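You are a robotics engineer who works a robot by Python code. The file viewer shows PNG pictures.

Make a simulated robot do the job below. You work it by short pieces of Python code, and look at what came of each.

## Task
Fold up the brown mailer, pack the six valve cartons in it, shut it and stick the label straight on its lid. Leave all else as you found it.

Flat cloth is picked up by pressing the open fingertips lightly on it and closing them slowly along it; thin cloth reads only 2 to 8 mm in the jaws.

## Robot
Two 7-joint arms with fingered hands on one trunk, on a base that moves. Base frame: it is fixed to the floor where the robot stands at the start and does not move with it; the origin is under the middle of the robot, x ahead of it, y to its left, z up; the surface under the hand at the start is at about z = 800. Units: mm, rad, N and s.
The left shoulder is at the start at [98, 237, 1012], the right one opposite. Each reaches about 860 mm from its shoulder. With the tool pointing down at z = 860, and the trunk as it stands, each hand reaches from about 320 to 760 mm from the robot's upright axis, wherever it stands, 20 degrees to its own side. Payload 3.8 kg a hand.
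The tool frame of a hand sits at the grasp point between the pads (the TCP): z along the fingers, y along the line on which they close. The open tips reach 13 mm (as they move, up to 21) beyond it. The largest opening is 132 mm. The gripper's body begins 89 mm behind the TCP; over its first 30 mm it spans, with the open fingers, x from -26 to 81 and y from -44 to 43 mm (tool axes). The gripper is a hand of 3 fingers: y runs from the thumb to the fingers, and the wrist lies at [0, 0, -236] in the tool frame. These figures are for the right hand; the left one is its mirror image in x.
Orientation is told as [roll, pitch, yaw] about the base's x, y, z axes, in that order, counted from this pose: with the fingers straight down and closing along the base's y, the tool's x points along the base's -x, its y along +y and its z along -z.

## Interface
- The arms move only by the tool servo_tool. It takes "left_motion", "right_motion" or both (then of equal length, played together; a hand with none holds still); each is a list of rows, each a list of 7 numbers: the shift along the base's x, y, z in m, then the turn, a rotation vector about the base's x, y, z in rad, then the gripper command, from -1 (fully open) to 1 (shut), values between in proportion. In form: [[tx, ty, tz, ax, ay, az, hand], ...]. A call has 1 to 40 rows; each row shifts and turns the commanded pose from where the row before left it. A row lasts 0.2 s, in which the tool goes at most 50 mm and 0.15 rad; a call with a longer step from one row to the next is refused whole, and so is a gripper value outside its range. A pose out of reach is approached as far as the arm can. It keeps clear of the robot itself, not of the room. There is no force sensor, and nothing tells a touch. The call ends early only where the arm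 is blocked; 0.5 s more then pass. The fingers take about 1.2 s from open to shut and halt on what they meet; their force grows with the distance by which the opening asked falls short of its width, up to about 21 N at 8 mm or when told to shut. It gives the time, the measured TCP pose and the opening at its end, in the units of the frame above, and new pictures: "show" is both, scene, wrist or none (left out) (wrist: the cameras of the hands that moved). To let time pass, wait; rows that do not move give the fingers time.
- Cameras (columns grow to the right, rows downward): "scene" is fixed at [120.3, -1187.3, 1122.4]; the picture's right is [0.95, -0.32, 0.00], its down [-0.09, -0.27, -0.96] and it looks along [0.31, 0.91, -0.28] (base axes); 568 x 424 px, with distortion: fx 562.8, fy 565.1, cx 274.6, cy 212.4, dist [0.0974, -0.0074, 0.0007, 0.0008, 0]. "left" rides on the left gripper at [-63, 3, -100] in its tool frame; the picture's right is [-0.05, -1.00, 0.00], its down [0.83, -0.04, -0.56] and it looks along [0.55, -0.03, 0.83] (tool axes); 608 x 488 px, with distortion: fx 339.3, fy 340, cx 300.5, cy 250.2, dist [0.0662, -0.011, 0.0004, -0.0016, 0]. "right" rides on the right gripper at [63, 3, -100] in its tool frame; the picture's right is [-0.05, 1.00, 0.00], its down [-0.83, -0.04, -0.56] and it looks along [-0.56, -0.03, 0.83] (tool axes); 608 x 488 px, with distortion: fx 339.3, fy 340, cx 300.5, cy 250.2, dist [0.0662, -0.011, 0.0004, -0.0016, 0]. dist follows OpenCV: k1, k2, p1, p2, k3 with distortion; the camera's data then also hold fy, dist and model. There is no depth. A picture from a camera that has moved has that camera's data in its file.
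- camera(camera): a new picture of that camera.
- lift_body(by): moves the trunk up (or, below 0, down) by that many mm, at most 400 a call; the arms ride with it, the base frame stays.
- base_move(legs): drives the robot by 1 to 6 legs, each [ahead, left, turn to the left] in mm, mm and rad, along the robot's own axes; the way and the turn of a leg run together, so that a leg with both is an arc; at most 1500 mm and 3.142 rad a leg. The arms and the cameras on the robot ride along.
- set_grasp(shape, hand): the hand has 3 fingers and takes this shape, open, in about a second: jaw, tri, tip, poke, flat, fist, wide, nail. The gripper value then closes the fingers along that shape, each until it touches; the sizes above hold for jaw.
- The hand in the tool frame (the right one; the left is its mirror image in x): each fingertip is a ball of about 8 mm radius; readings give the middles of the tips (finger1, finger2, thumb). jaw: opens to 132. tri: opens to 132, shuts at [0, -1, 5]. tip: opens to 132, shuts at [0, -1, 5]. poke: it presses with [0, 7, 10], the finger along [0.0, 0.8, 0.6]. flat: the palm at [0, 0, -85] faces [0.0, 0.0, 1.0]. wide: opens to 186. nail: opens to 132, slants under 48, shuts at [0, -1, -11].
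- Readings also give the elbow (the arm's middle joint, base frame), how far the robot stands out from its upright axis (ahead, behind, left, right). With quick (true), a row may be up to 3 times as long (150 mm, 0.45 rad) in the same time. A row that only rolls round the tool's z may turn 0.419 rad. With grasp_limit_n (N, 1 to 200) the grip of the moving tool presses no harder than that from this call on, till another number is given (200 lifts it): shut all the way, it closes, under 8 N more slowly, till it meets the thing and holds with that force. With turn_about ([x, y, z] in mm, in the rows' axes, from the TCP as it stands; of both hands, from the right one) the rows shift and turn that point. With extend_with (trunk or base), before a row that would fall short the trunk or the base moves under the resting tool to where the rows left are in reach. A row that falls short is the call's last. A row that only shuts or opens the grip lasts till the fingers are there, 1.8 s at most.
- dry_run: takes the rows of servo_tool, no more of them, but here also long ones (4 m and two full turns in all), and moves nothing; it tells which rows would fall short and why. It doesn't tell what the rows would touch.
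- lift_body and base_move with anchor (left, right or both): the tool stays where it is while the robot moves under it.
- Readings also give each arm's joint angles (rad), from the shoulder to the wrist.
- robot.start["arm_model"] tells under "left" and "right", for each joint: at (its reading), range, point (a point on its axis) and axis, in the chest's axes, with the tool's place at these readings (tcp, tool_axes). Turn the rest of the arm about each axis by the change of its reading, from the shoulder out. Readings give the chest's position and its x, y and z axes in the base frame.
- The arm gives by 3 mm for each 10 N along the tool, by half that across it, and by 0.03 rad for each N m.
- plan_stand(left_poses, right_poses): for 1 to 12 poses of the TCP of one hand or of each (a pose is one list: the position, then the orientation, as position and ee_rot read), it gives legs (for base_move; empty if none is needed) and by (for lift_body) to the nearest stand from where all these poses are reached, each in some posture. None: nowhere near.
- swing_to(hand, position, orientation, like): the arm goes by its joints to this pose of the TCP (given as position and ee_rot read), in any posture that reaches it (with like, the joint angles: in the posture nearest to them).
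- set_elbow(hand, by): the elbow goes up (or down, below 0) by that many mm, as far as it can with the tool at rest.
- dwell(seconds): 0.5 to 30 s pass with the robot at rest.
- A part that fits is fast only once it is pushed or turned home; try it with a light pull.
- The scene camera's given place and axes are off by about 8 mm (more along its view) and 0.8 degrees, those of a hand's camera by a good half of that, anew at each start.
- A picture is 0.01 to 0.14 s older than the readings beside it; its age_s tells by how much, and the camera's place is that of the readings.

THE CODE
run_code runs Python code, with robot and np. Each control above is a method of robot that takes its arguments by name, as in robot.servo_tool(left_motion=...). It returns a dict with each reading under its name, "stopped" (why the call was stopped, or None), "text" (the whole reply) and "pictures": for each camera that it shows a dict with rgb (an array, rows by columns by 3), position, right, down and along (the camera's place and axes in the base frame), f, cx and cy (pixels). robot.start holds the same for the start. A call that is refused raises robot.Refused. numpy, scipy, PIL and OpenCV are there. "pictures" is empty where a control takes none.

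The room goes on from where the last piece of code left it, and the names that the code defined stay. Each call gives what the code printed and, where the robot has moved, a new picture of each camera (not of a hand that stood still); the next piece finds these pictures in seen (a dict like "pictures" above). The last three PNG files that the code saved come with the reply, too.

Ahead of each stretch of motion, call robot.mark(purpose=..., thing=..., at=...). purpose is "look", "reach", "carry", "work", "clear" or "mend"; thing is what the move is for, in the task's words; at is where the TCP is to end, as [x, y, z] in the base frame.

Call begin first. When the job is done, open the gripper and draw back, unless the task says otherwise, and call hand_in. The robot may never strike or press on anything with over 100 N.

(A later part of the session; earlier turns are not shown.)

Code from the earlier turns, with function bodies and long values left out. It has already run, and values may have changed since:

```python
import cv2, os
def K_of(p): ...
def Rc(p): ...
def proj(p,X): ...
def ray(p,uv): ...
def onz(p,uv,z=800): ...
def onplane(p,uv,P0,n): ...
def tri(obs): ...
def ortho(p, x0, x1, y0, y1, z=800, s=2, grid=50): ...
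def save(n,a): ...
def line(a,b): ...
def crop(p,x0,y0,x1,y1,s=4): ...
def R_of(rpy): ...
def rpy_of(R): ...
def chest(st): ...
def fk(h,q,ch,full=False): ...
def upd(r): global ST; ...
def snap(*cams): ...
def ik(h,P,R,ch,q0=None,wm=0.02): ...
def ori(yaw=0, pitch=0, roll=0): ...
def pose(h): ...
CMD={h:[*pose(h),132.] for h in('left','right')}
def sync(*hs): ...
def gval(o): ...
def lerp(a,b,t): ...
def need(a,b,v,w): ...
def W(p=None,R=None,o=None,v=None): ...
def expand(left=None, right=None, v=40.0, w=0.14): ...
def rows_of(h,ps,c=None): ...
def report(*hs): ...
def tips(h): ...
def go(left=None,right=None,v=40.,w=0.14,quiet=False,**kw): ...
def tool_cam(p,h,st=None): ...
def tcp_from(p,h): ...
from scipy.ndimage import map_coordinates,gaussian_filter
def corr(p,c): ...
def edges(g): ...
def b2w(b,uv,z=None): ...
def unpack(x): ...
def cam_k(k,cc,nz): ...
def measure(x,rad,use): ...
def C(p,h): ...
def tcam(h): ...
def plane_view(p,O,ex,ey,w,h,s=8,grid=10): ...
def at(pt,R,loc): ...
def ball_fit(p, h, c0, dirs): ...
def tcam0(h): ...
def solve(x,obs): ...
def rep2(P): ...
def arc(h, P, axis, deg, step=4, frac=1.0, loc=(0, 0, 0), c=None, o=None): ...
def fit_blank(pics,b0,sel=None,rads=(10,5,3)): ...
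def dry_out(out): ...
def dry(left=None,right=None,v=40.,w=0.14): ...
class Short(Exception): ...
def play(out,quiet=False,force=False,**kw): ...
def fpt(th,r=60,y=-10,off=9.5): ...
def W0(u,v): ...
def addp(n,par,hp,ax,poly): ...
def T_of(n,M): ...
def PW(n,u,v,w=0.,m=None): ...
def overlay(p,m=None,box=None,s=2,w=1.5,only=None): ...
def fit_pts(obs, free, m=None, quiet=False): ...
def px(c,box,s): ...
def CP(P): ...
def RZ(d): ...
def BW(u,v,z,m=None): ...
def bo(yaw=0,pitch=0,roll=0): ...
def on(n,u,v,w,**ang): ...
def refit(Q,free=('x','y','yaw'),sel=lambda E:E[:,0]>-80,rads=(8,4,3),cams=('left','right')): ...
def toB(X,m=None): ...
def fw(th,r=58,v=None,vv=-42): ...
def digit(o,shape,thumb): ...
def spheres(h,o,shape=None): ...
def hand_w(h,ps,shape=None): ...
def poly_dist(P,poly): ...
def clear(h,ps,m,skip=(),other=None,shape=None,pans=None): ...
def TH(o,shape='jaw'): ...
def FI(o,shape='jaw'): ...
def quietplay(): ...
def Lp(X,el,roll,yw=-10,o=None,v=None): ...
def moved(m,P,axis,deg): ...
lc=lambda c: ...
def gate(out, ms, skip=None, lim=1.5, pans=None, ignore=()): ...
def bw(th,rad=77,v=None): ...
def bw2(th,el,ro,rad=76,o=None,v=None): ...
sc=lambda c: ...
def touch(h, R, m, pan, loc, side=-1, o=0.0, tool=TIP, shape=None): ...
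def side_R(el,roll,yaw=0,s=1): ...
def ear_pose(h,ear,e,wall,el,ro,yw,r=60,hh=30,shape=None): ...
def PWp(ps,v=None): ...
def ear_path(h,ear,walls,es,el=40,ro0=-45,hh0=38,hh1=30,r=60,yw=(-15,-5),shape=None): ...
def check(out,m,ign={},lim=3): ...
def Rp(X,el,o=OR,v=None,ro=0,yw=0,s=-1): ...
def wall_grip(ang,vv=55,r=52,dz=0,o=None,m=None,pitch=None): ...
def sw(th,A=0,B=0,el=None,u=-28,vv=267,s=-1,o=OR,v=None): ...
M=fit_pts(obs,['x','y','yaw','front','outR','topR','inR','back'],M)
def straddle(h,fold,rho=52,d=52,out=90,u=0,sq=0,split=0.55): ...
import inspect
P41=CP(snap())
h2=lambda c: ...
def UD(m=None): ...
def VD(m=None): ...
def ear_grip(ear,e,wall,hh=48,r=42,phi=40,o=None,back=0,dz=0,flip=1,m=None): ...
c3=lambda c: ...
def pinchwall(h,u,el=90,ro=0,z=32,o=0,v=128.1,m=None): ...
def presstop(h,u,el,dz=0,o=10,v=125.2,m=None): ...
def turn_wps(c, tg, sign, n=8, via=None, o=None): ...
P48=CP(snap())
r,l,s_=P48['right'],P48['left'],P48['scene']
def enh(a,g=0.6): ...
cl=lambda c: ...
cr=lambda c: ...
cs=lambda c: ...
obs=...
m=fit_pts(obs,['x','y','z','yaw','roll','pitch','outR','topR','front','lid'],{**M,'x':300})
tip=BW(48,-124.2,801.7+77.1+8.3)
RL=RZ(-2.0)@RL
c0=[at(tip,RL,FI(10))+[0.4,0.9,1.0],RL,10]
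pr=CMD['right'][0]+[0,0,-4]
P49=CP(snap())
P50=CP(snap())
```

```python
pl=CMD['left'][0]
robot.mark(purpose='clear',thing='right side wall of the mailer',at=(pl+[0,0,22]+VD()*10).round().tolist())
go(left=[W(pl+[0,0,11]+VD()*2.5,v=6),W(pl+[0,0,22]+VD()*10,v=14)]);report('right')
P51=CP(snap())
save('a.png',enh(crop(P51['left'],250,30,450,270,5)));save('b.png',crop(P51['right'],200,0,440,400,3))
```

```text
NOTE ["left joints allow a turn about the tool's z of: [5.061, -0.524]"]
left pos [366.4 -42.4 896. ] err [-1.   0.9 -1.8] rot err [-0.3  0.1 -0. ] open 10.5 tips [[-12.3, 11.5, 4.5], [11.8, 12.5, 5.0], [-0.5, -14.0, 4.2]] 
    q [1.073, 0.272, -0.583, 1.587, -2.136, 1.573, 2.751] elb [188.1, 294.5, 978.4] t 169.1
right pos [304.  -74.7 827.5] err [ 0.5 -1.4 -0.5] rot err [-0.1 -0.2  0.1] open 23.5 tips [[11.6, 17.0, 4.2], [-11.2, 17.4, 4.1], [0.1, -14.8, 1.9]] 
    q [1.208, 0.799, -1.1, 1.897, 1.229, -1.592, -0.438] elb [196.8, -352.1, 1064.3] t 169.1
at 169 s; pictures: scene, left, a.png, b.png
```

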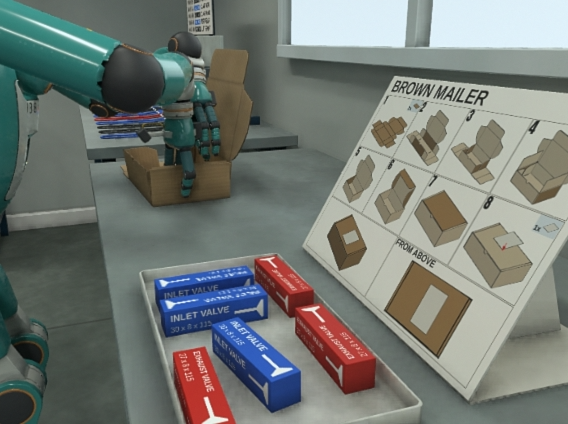

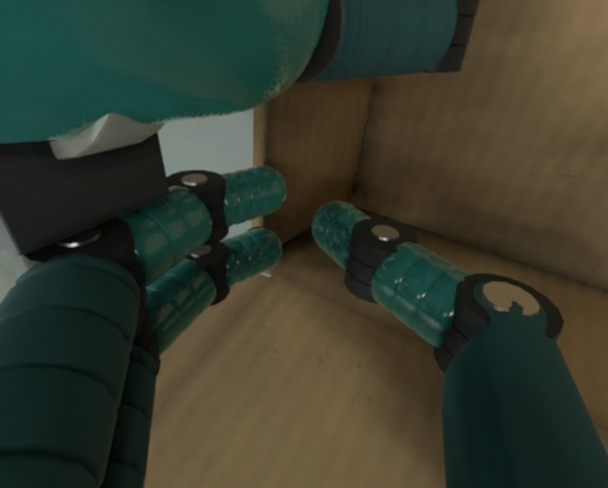

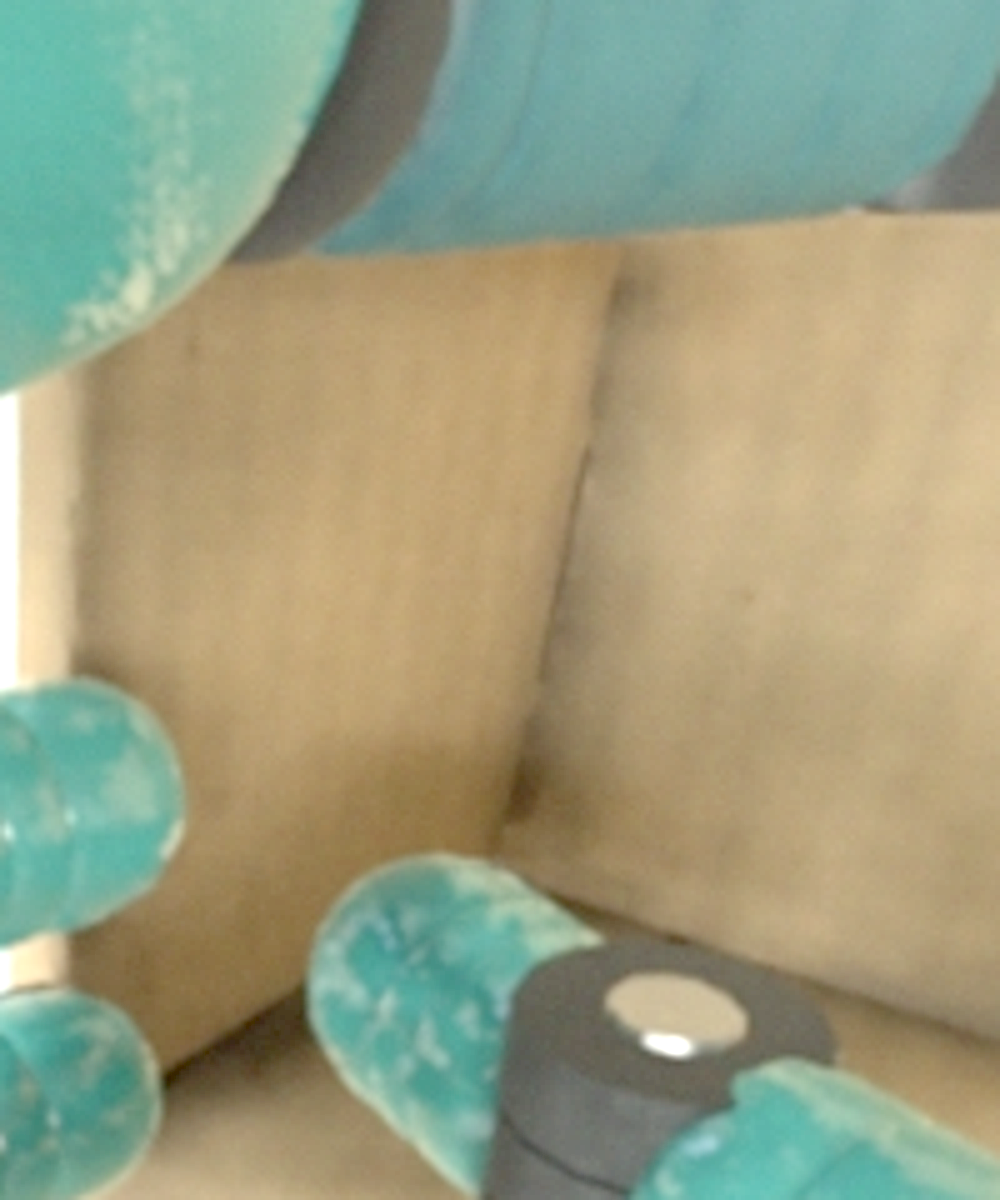

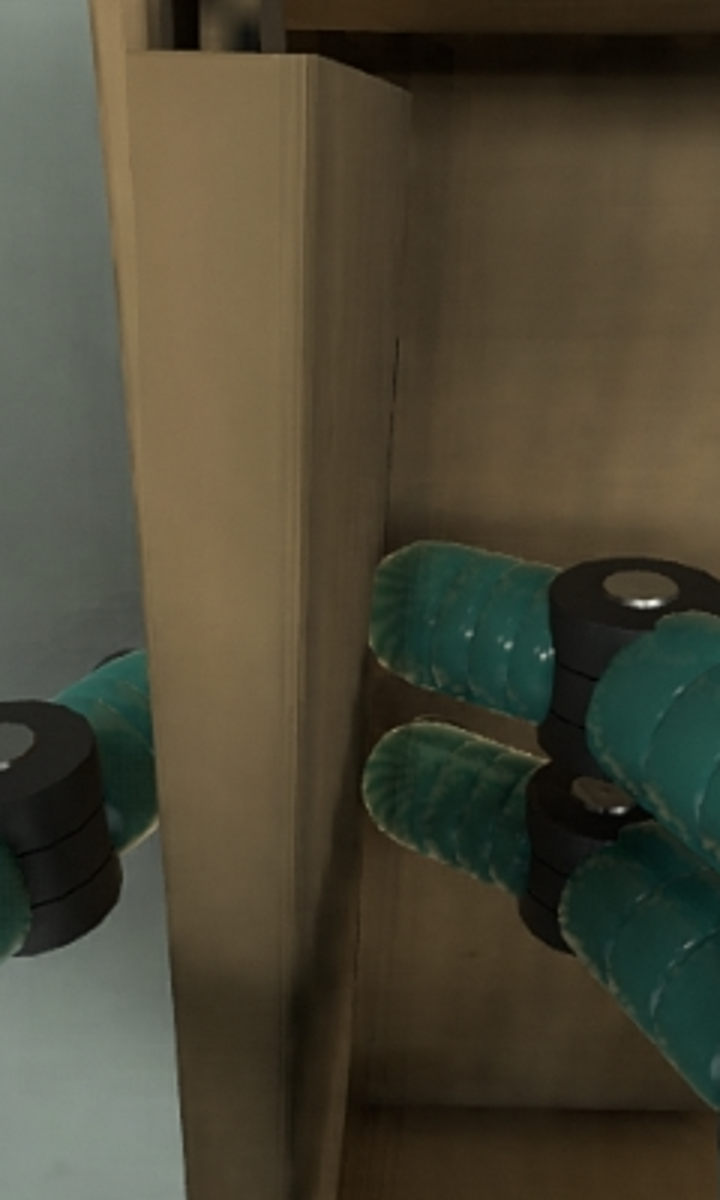

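```python
def topview(p,z,m=None,u=(-90,90),v=(-145,-60),s=6):
    m=m or M;us=u[1]-np.arange(int((u[1]-u[0])*s))/s;vs=v[1]-np.arange(int((v[1]-v[0])*s))/s
    U,V=np.meshgrid(us,vs,indexing='ij');X=np.stack([U,V,0*U],-1)@RZ(m['yaw']).T+[m['x'],m['y'],z]
    uv=np.nan_to_num(proj(p,X),nan=-100).astype(np.float32);o=cv2.remap(p['rgb'],uv[...,0],uv[...,1],cv2.INTER_CUBIC)
    return o
ims=[]
for P in(P49,P50,P51):
    a=enh(topview(P['right'],803.2,v=(-135,-55),s=5),0.7)
    ims.append(a)
save('a.png',np.hstack(ims))
ims=[enh(topview(P['left'],803.2,u=(0,100),v=(-135,-55),s=5),0.7) for P in(P48,P49,P50,P51)]
save('b.png',np.vstack([np.hstack(ims[:2]),np.hstack(ims[2:])]))
```

```text
at 169 s; pictures: a.png, b.png
```

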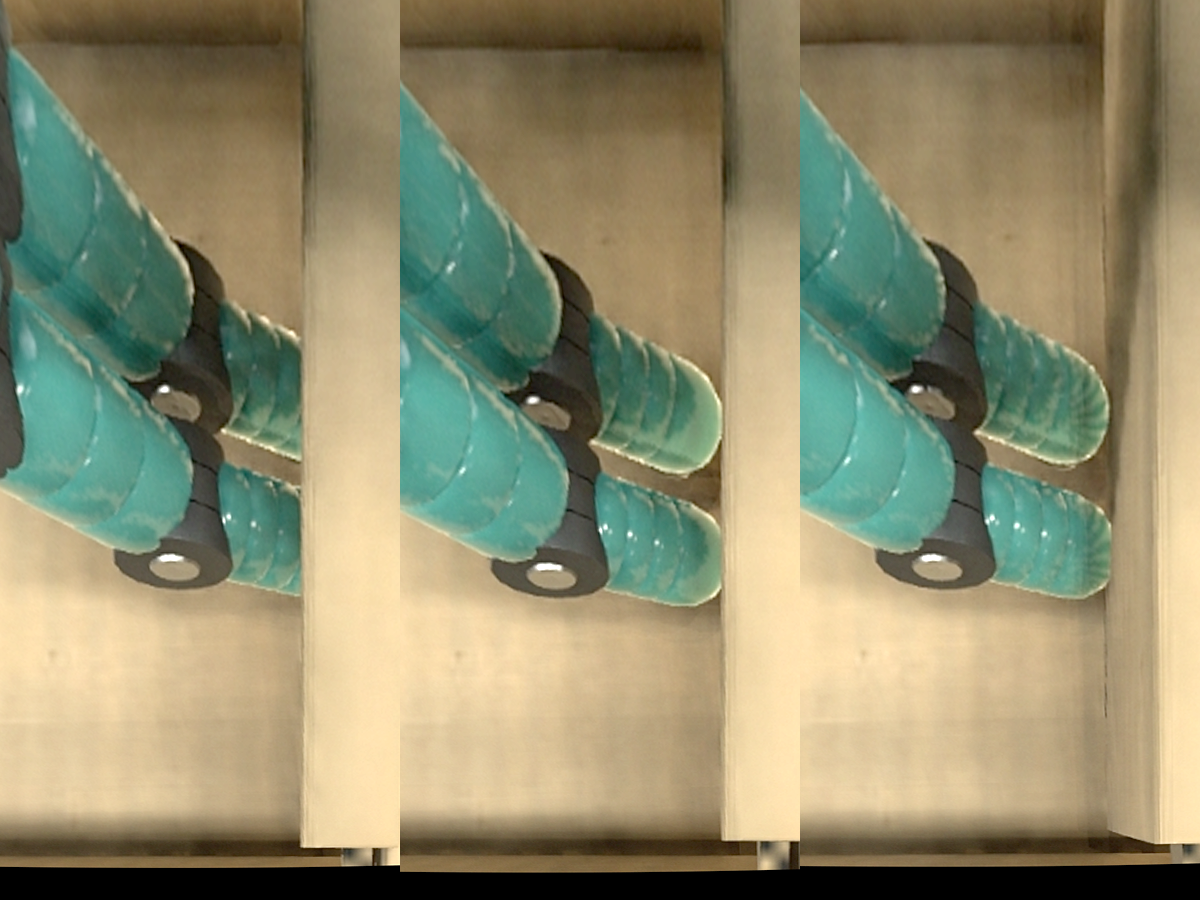

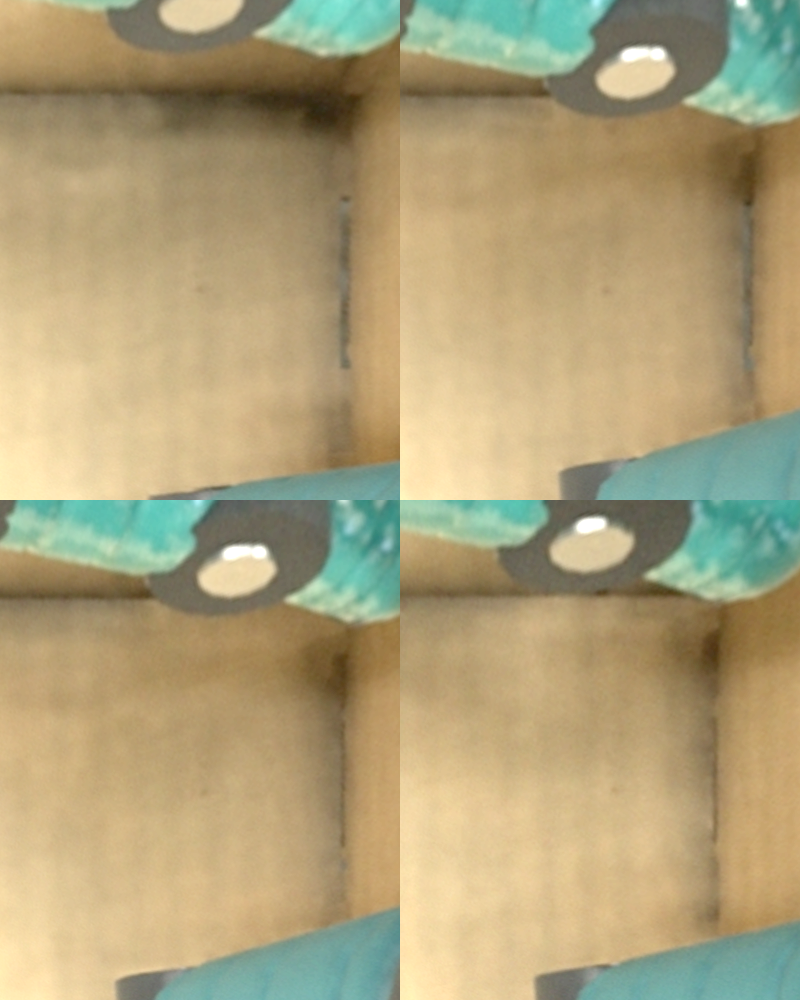

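```python
m41={**M,'x':322.0,'y':51.3,'yaw':8.6,'outR':90.6,'topR':59.1,'inR':1.2}
Rr,t=T_of('inR',m41)
a=plane_view(P41['right'],PW('inR',-43,-286,-1.5,m41),Rr[:,0],-Rr[:,1],50,16,s=24,grid=100)
b=plane_view(P41['right'],PW('inR',43,-286,-1.5,m41),Rr[:,0],-Rr[:,1],50,16,s=24,grid=100)
save('a.png',enh(np.vstack([a,b])))
save('b.png',enh(crop(P41['right'],255,140,315,245,10)))
ims=[enh(crop(P['left'],340,95,390,195,8)) for P in(P49,P50,P51)]
save('c.png',np.hstack(ims))
print(robot.start['text'][:1500])
```

```text
t: 0.0
left_position: [430.3, 222.3, 899.2]
left_ee_rot: [0.001, 0.0, 0.0]
left_opening: 132.1
left_shape: jaw
left_fingertips: [[-11.6, 73.8, 5.5], [11.6, 73.8, 4.8], [0.1, -74.9, 4.1]]
left_joint angles: [1.63, 1.255, -0.532, 2.121, -1.37, 2.011, -0.304]
left_elbow: [323.2, 466.0, 1003.9]
right_position: [410.3, -156.5, 899.2]
right_ee_rot: [0.001, -0.002, 0.0]
right_opening: 132.0
right_shape: jaw
right_fingertips: [[12.2, 73.3, 5.0], [-12.1, 73.9, 4.6], [0.3, -75.3, 3.3]]
right_joint angles: [1.772, 1.093, -0.654, 2.168, 1.791, -1.998, -0.068]
right_elbow: [366.7, -421.7, 1005.7]
trunk travel left (down, up): [-315.0, 167.0]
robot x, y, heading: [1.0, 2.5, -0.002]
stands out: [518.0, 286.0, 543.0, 497.0]
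chest position: [53.7, -0.1, 1017.1]
chest axes: [[0.8516, 0.0, -0.5242], [0.0, 1.0, 0.0], [0.5242, 0.0, 0.8516]]
at 169 s; pictures: a.png, b.png, c.png
```

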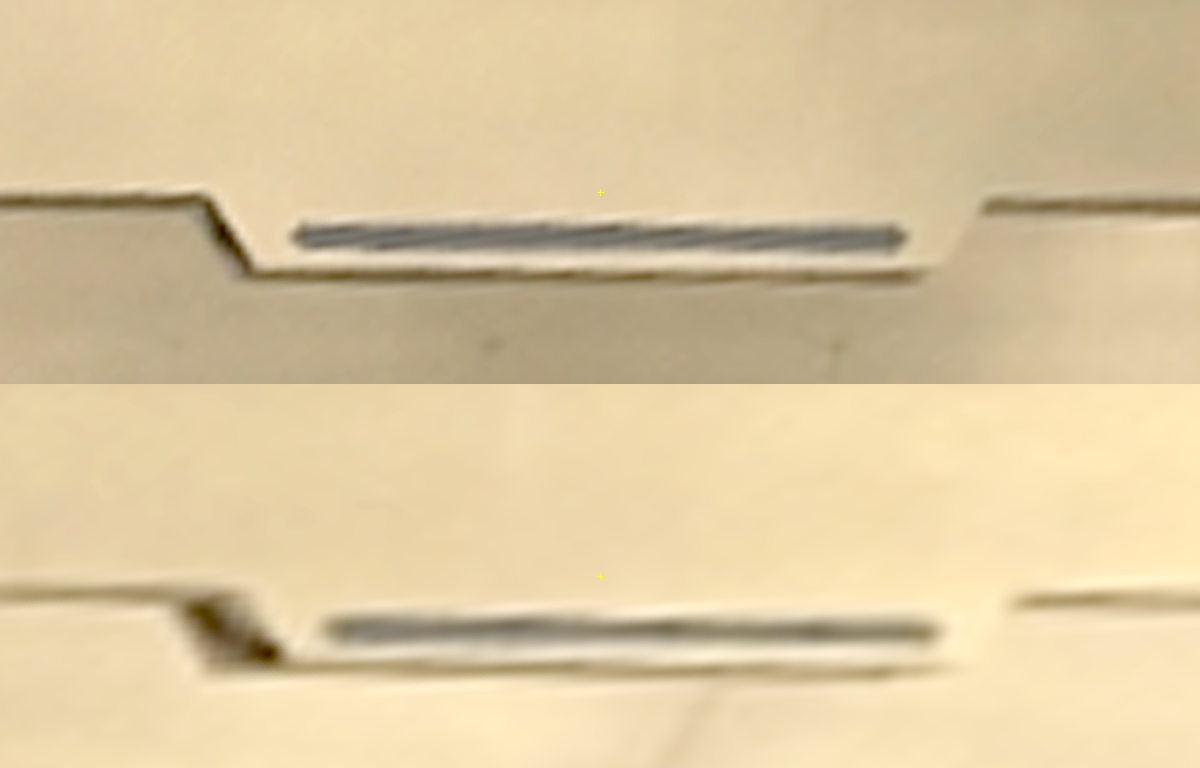

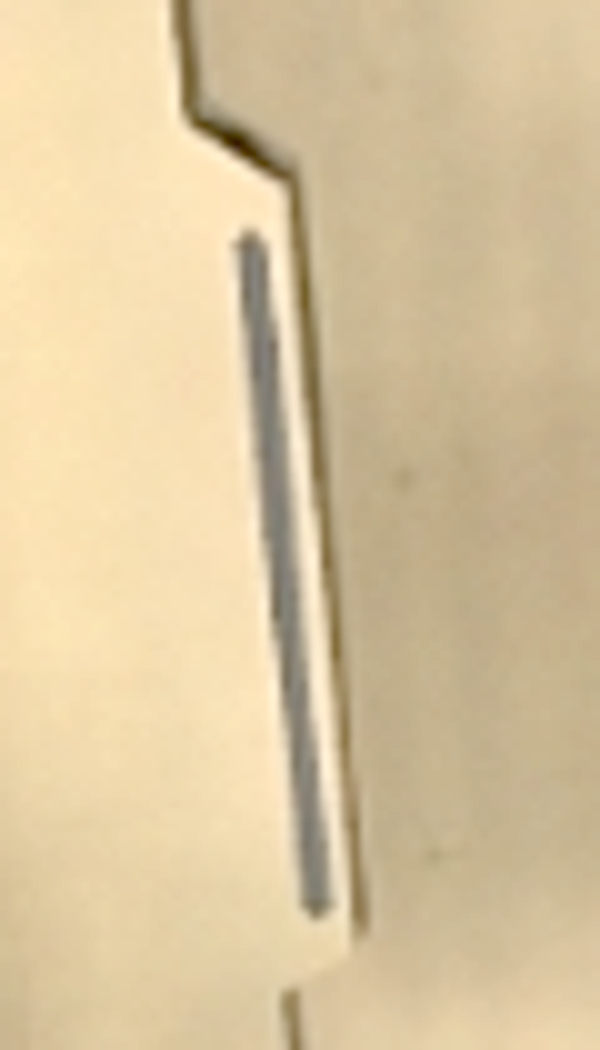

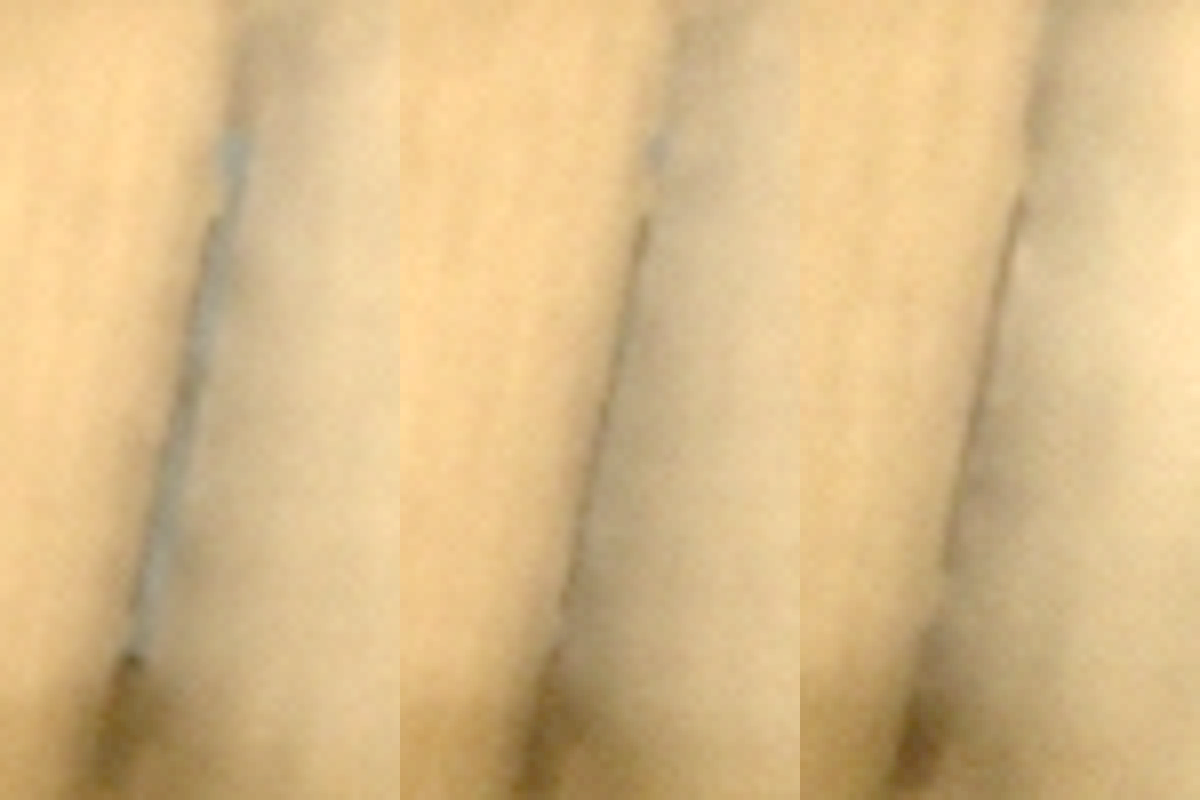

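```python
def prof(p,u,z,vs,du=3):
    out=0
    for d in np.linspace(-du,du,7):
        X=np.array([BW(u+d,v,z) for v in vs]);uv=proj(p,X)
        out=out+map_coordinates(p['rgb'].astype(float).mean(-1),[uv[:,1],uv[:,0]],order=1)
    return out/7
def plot(curves,xs,Wd=1100,H=420):
    im=np.full((H,Wd,3),255,np.uint8);cols=[(200,0,0),(0,150,0),(0,0,220),(0,0,0),(200,120,0)]
    for x in np.arange(np.ceil(xs.min()),xs.max()):
        c=int((x-xs.min())/(xs.max()-xs.min())*Wd);cv2.line(im,(c,0),(c,H),(225,225,225),1)
        if x%2==0:cv2.putText(im,str(int(x)),(c-14,H-4),0,0.4,(0,0,0),1)
    for c,y in zip(cols,curves):
        pts=np.c_[(xs-xs.min())/(xs.max()-xs.min())*Wd,H-15-y/200*(H-20)].astype(np.int32);cv2.polylines(im,[pts],False,c,1,cv2.LINE_AA)
    return im
vs=np.arange(-140,-112,0.1)
a=plot([prof(P['left'],27,878.7,vs,2) for P in(P48,P49,P50,P51)],vs)
b=plot([prof(P['right'],27,878.7,vs) for P in(P48,P49,P50,P51)],vs)
save('a.png',np.vstack([a,b]))
for P in(P48,P49,P50,P51):print(toB(P['left']['position']).round(1),toB(P['right']['position']).round(1))
save('b.png',np.vstack([np.hstack([crop(P['scene'],140,125,260,215,5) for P in pp]) for pp in((P48,P49),(P50,P51))]))
```

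```text
[ -4.6 -64.  183.2] [ -78.4 -128.7  129.4]
[-12.3 -66.4 169. ] [ -79.5 -130.   125.3]
[-12.6 -66.6 169.1] [ -80.3 -128.4  123.9]
[-11.7 -58.3 181.6] [ -79.1 -127.5  125.2]
at 169 s; pictures: a.png, b.png
```

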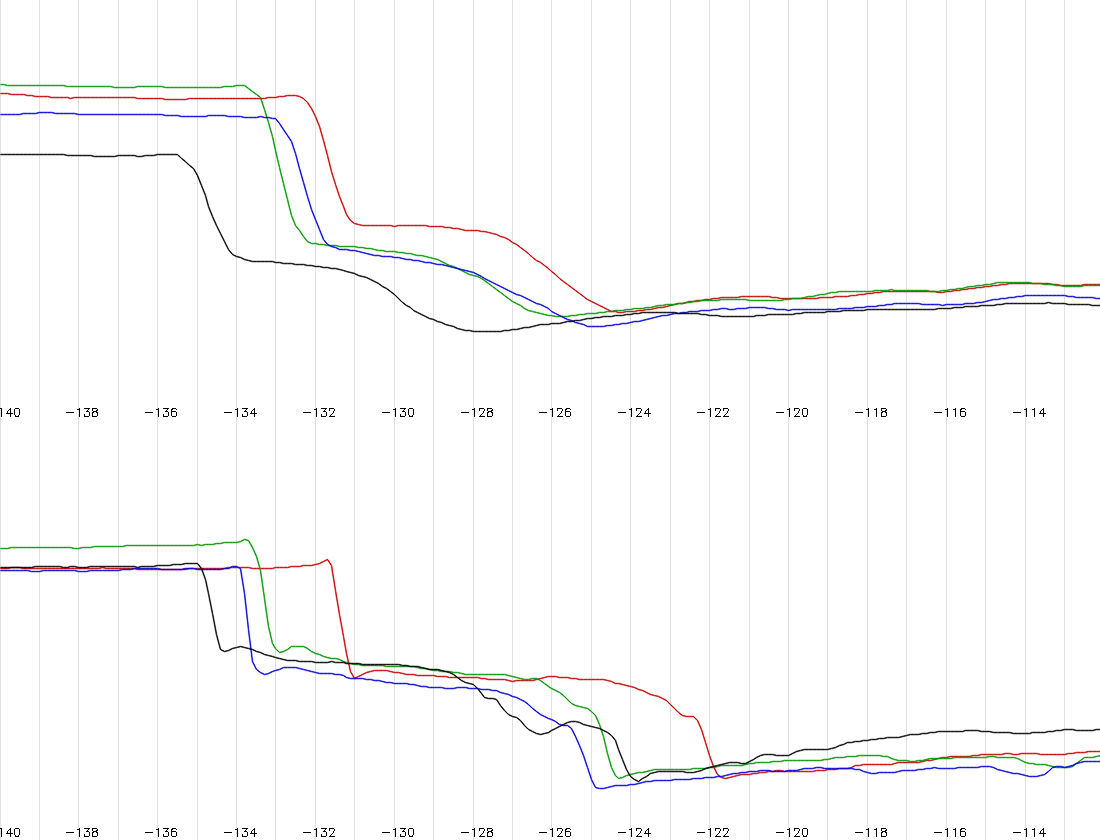

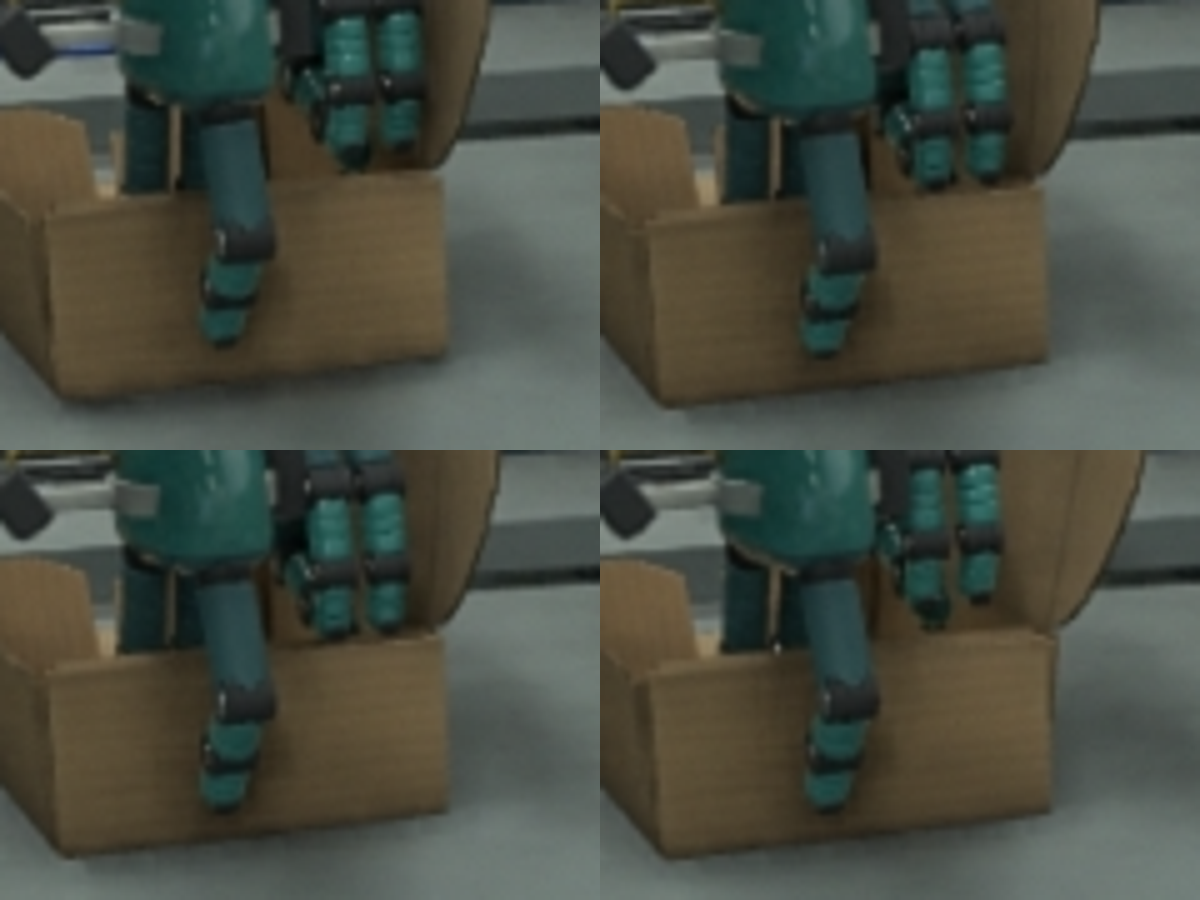

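```python
src=inspect.getsource(play).replace('def play(out,quiet=False,force=False,**kw)','def play(out,quiet=False,force=False,tol=14,**kw)').replace('for h in out)>14','for h in out)>tol')
src=src.replace("if l.split(':')[0] not in S]","if l.split(':')[0] not in S and 'joints allow' not in l]")
exec(src,globals());PLAY_SRC=src
robot.mark(purpose='mend',thing='tabs of the right inner wall',at=CMD['right'][0].round().tolist())
go(left=[W(c0[0]+[0,0,6],v=8)],right=[W(CMD['right'][0]+[0,0,-1],None,0)],quiet=True)
go(right=[W(o=0),W()]);report('left')
P52=CP(snap())
vs=np.arange(-140,-112,0.1)
a=plot([prof(P['left'],27,878.7,vs,2) for P in(P49,P50,P52)],vs);b=plot([prof(P['right'],27,878.7,vs) for P in(P49,P50,P52)],vs)
save('a.png',np.vstack([a,b]));save('b.png',enh(crop(P52['left'],250,30,450,270,5)))
print([toB(x).round(1) for x in tips('left')])
```

```text
right pos [303.5 -74.7 827.1] err [-0.  -1.4  0.1] rot err [-0.1 -0.2  0.1] open 12.3 tips [[11.4, 12.4, 4.0], [-12.5, 9.5, 4.5], [0.2, -9.7, 1.4]] 
    q [1.204, 0.799, -1.101, 1.897, 1.227, -1.588, -0.44] elb [195.4, -355.4, 1068.3] t 170.7
left pos [367.6 -50.8 888.9] err [-0.4 -0.  -2.9] rot err [-0.3  0.1 -0. ] open 10.5 tips [[-12.3, 11.5, 4.5], [11.8, 12.5, 5.0], [-0.5, -14.0, 4.2]] 
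    q [1.073, 0.257, -0.595, 1.562, -2.149, 1.555, 2.745] elb [184.7, 289.3, 980.2] t 170.7
[array([  35.7, -122. ,   90.8]), array([  59.8, -122.1,   90.8]), array([ 46.6, -99.4,  78.2])]
at 171 s; pictures: scene, right, left, a.png, b.png
```

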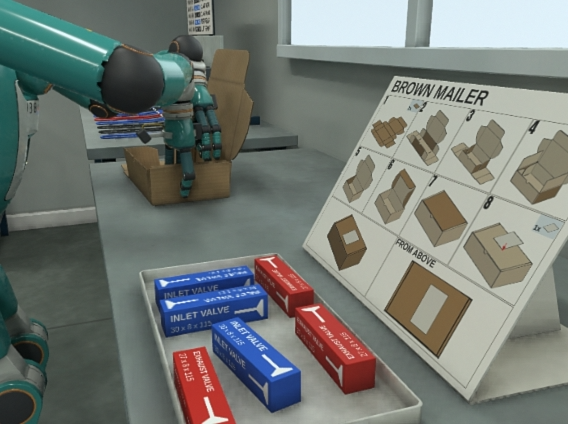

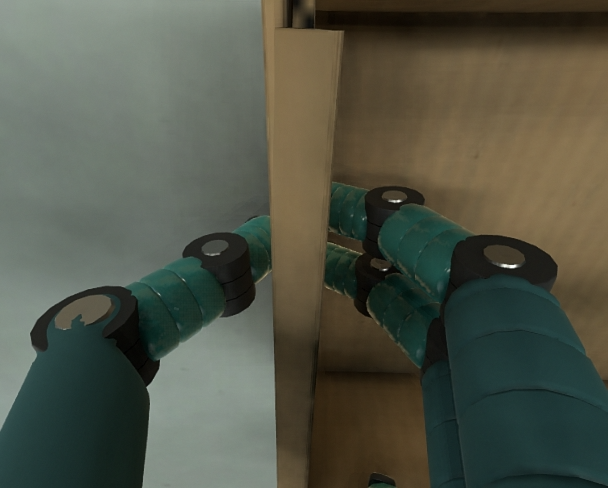

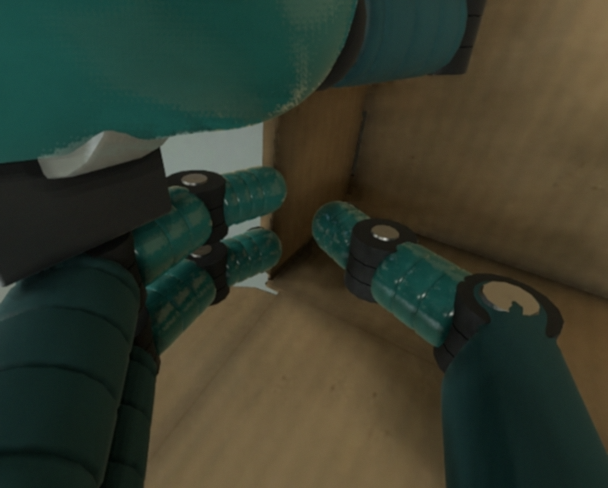

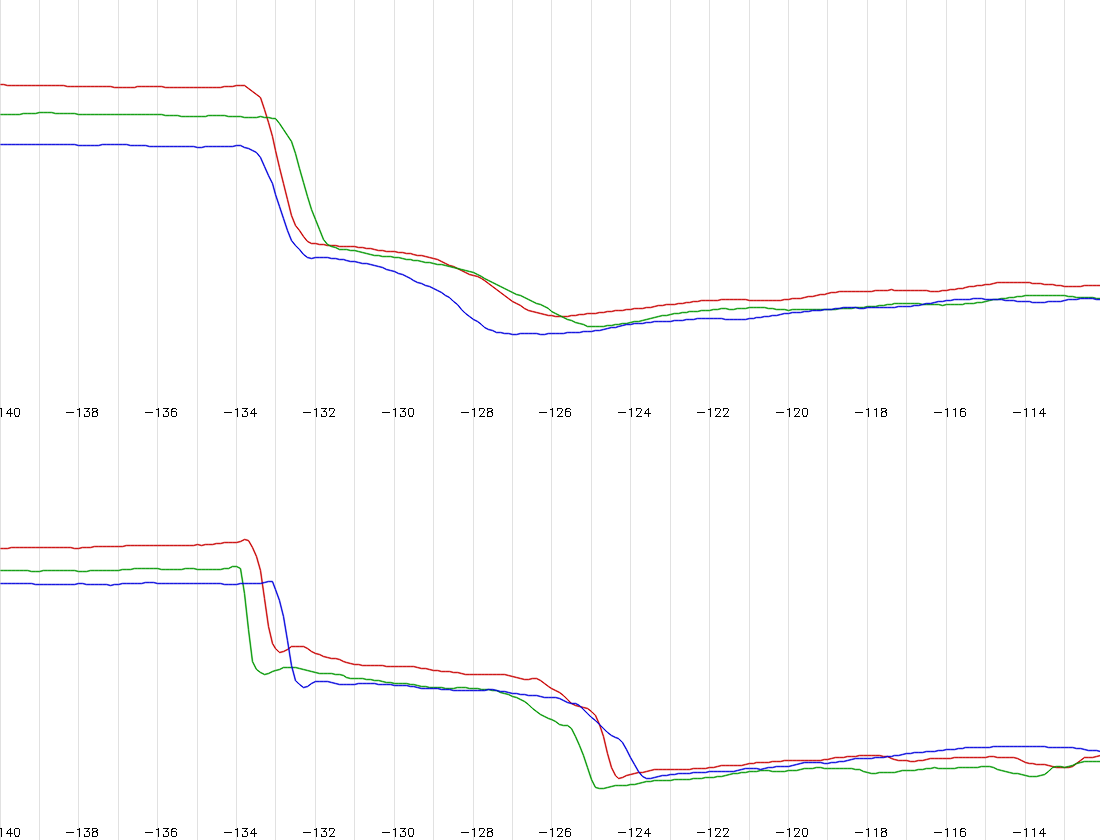

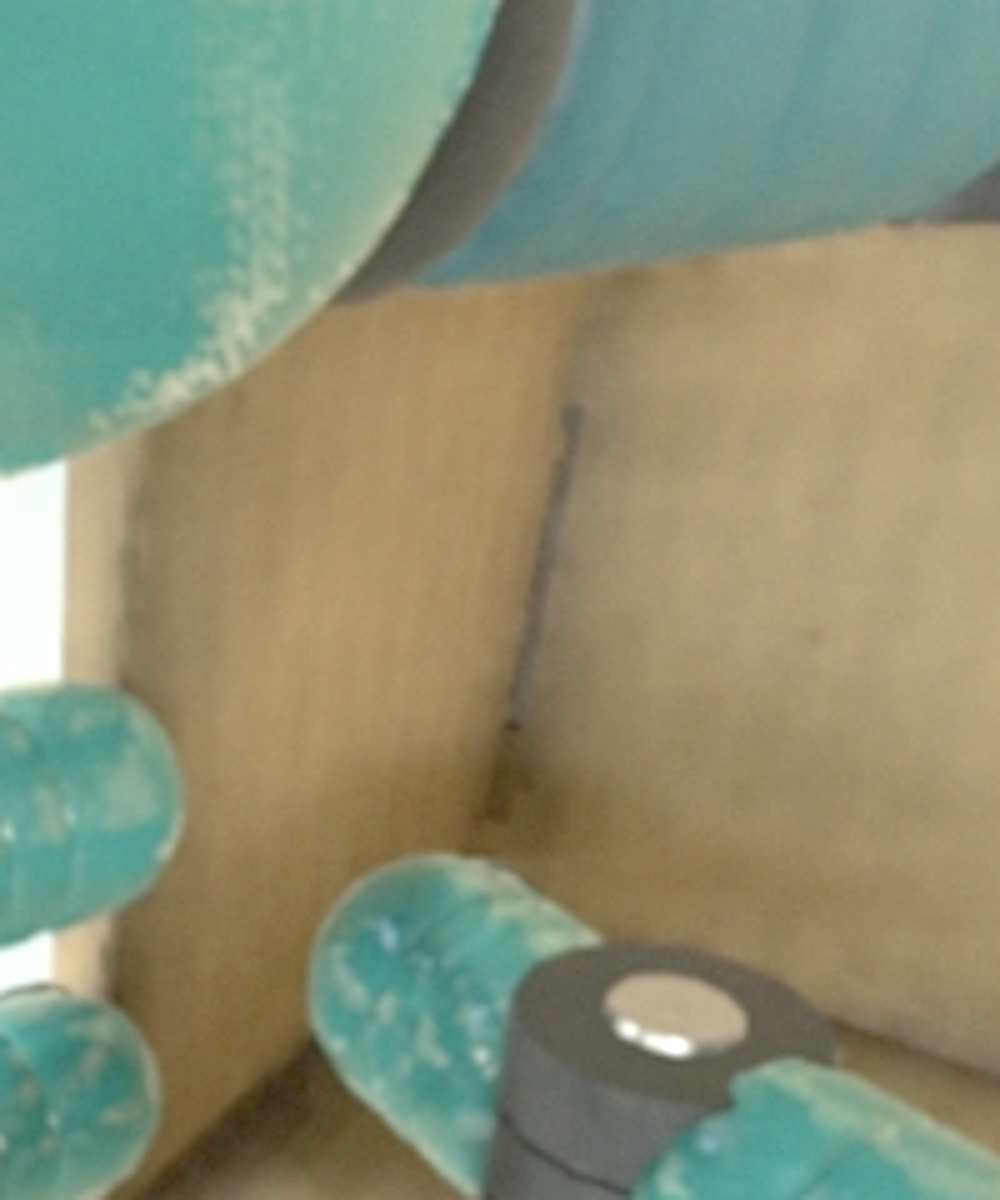

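```python
pl=CMD['left'][0].copy();pr=CMD['right'][0].copy()
robot.mark(purpose='work',thing='top of the right inner wall',at=(pl+[0,0,-18]).round().tolist())
go(left=[W(pl-VD()*2.8,v=3),W(pl-VD()*5+[0,0,-11],v=4),W(pl-VD()*6.4+[0,0,-18],v=2),W(),W()],right=[W(),W(pr+[0,0,-2]),W(o=14),W(),W()],tol=20)
print([toB(x).round(1) for x in tips('left')])
P53=CP(snap())
a=plot([prof(P['left'],27,878.7,vs,2) for P in(P49,P50,P52,P53)],vs);b=plot([prof(P['right'],27,878.7,vs) for P in(P49,P50,P52,P53)],vs)
save('a.png',np.vstack([a,b]));save('b.png',np.hstack([enh(crop(P['left'],340,95,390,195,8)) for P in(P50,P52,P53)]))
save('c.png',np.vstack([np.hstack([crop(P['scene'],115,115,265,215,4) for P in pp]) for pp in((P50,P52),(P53,P53))]))
```

```text
left pos [367.6 -57.7 881.4] err [-0.9 -0.5  7.6] rot err [-1.5 -0.5  0. ] open 10.2 tips [[-11.5, 14.1, 6.6], [11.9, 14.0, 6.4], [-0.5, -14.0, 4.2]] 
    q [1.061, 0.244, -0.604, 1.545, -2.161, 1.515, 2.726] elb [182.3, 285.5, 976.1] t 173.2
right pos [303.6 -74.8 823.9] err [ 0.1 -1.5 -1.1] rot err [-0.1 -0.2  0.1] open 14.8 tips [[11.9, 13.4, 4.1], [-12.5, 11.9, 4.5], [0.1, -12.8, 2.0]] 
    q [1.201, 0.796, -1.105, 1.89, 1.222, -1.585, -0.442] elb [194.0, -353.8, 1062.7] t 173.2
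[array([  36.1, -132.1,   83.1]), array([  59.5, -131. ,   83.3]), array([  46.1, -106.5,   70.5])]
at 173 s; pictures: scene, left, a.png, b.png, c.png
```

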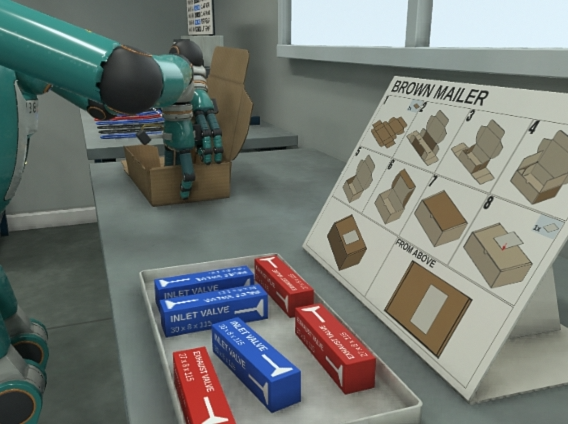

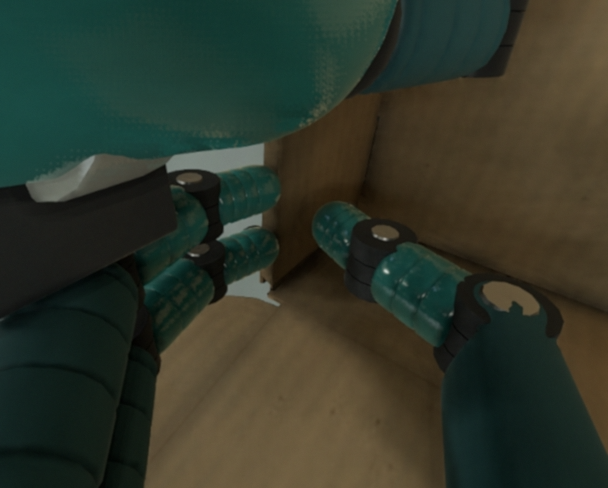

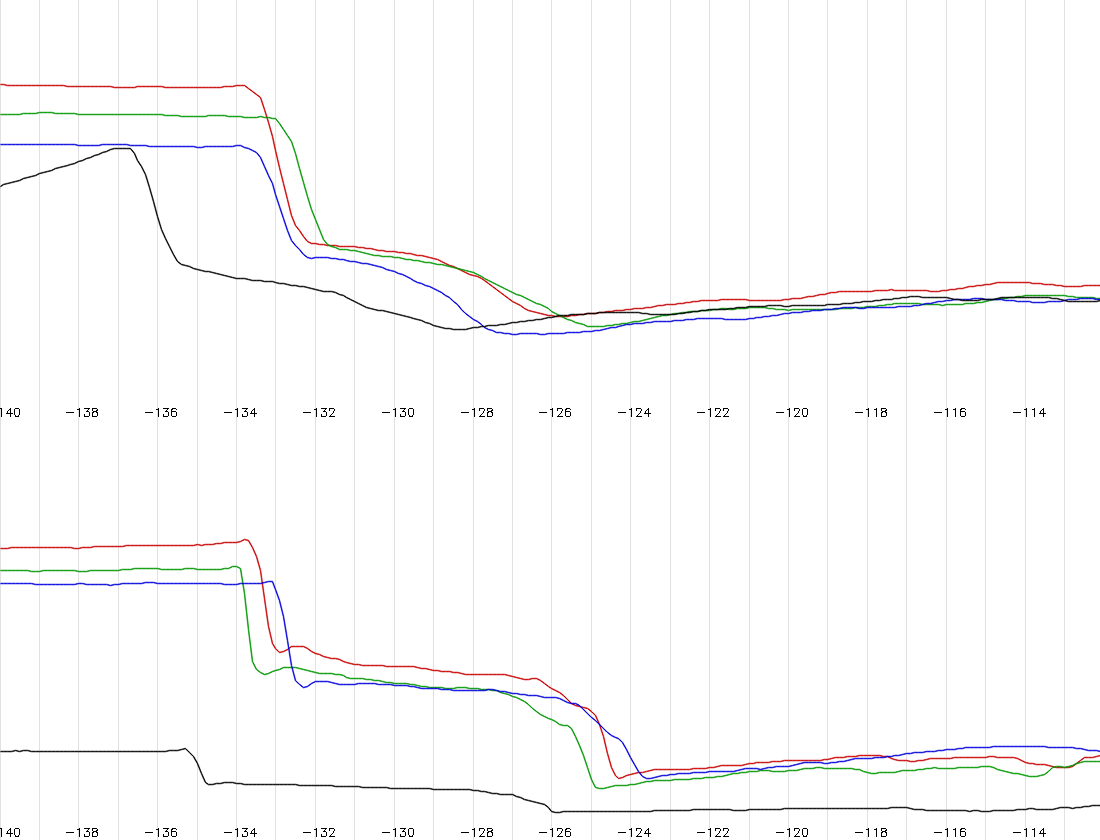

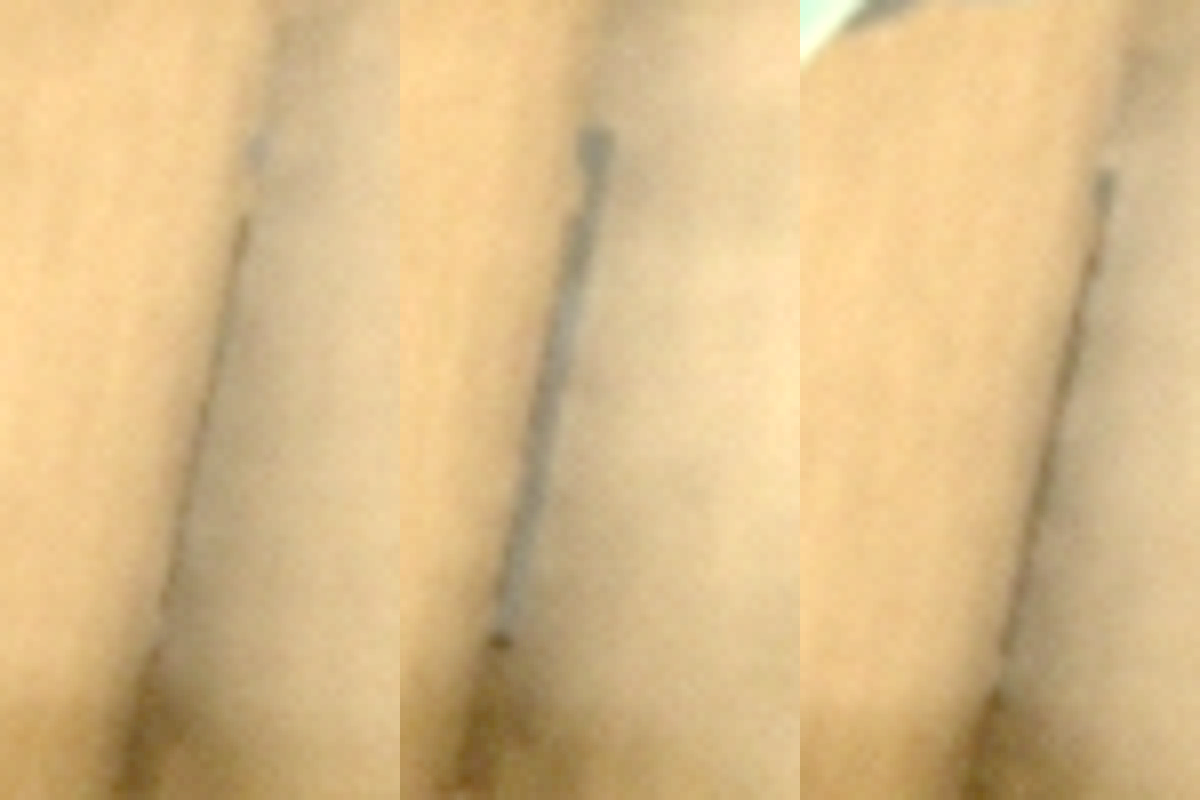

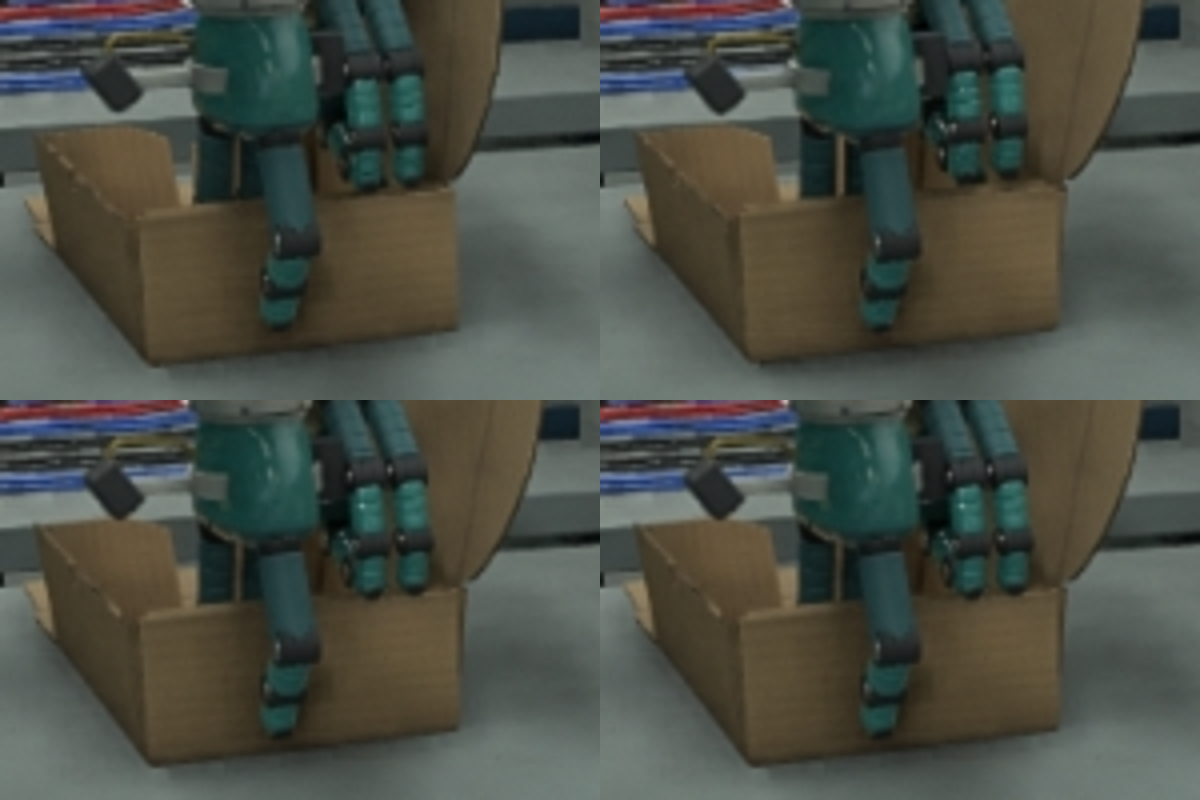

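```python
def vprof(p,u0,u1,v,zs,ch=None):
    out=0;us=np.linspace(u0,u1,9)
    f=p['rgb'].astype(float);f=f[...,0]-f[...,2] if ch=='rb' else f.mean(-1)
    for u in us:
        uv=proj(p,np.array([BW(u,v,800+z) for z in zs]));out=out+map_coordinates(f,[uv[:,1],uv[:,0]],order=3)
    return out/9
zs=np.arange(62,94,0.1)
Ps=(P48,P49,P50,P52,P53)
a=plot([vprof(P['scene'],-46,-34,-132.7,zs,'rb')*2.5+70 for P in Ps],zs,H=330)
a2=plot([vprof(P['scene'],-46,-34,-132.7,zs)*1.8 for P in Ps],zs,H=330)
zb=np.arange(-14,18,0.1)
b=plot([vprof(P['scene'],-46,-34,-132.7,zb,'rb')*2.5+70 for P in Ps],zb,H=330)
save('a.png',np.vstack([a,a2,b]))
save('b.png',enh(P53['right']['rgb']))
save('c.png',np.vstack([np.hstack([enh(crop(P['scene'],140,155,190,180,12),0.8) for P in pp]) for pp in((P48,P49),(P50,P51),(P52,P53))]))
```

```text
at 173 s; pictures: a.png, b.png, c.png
```

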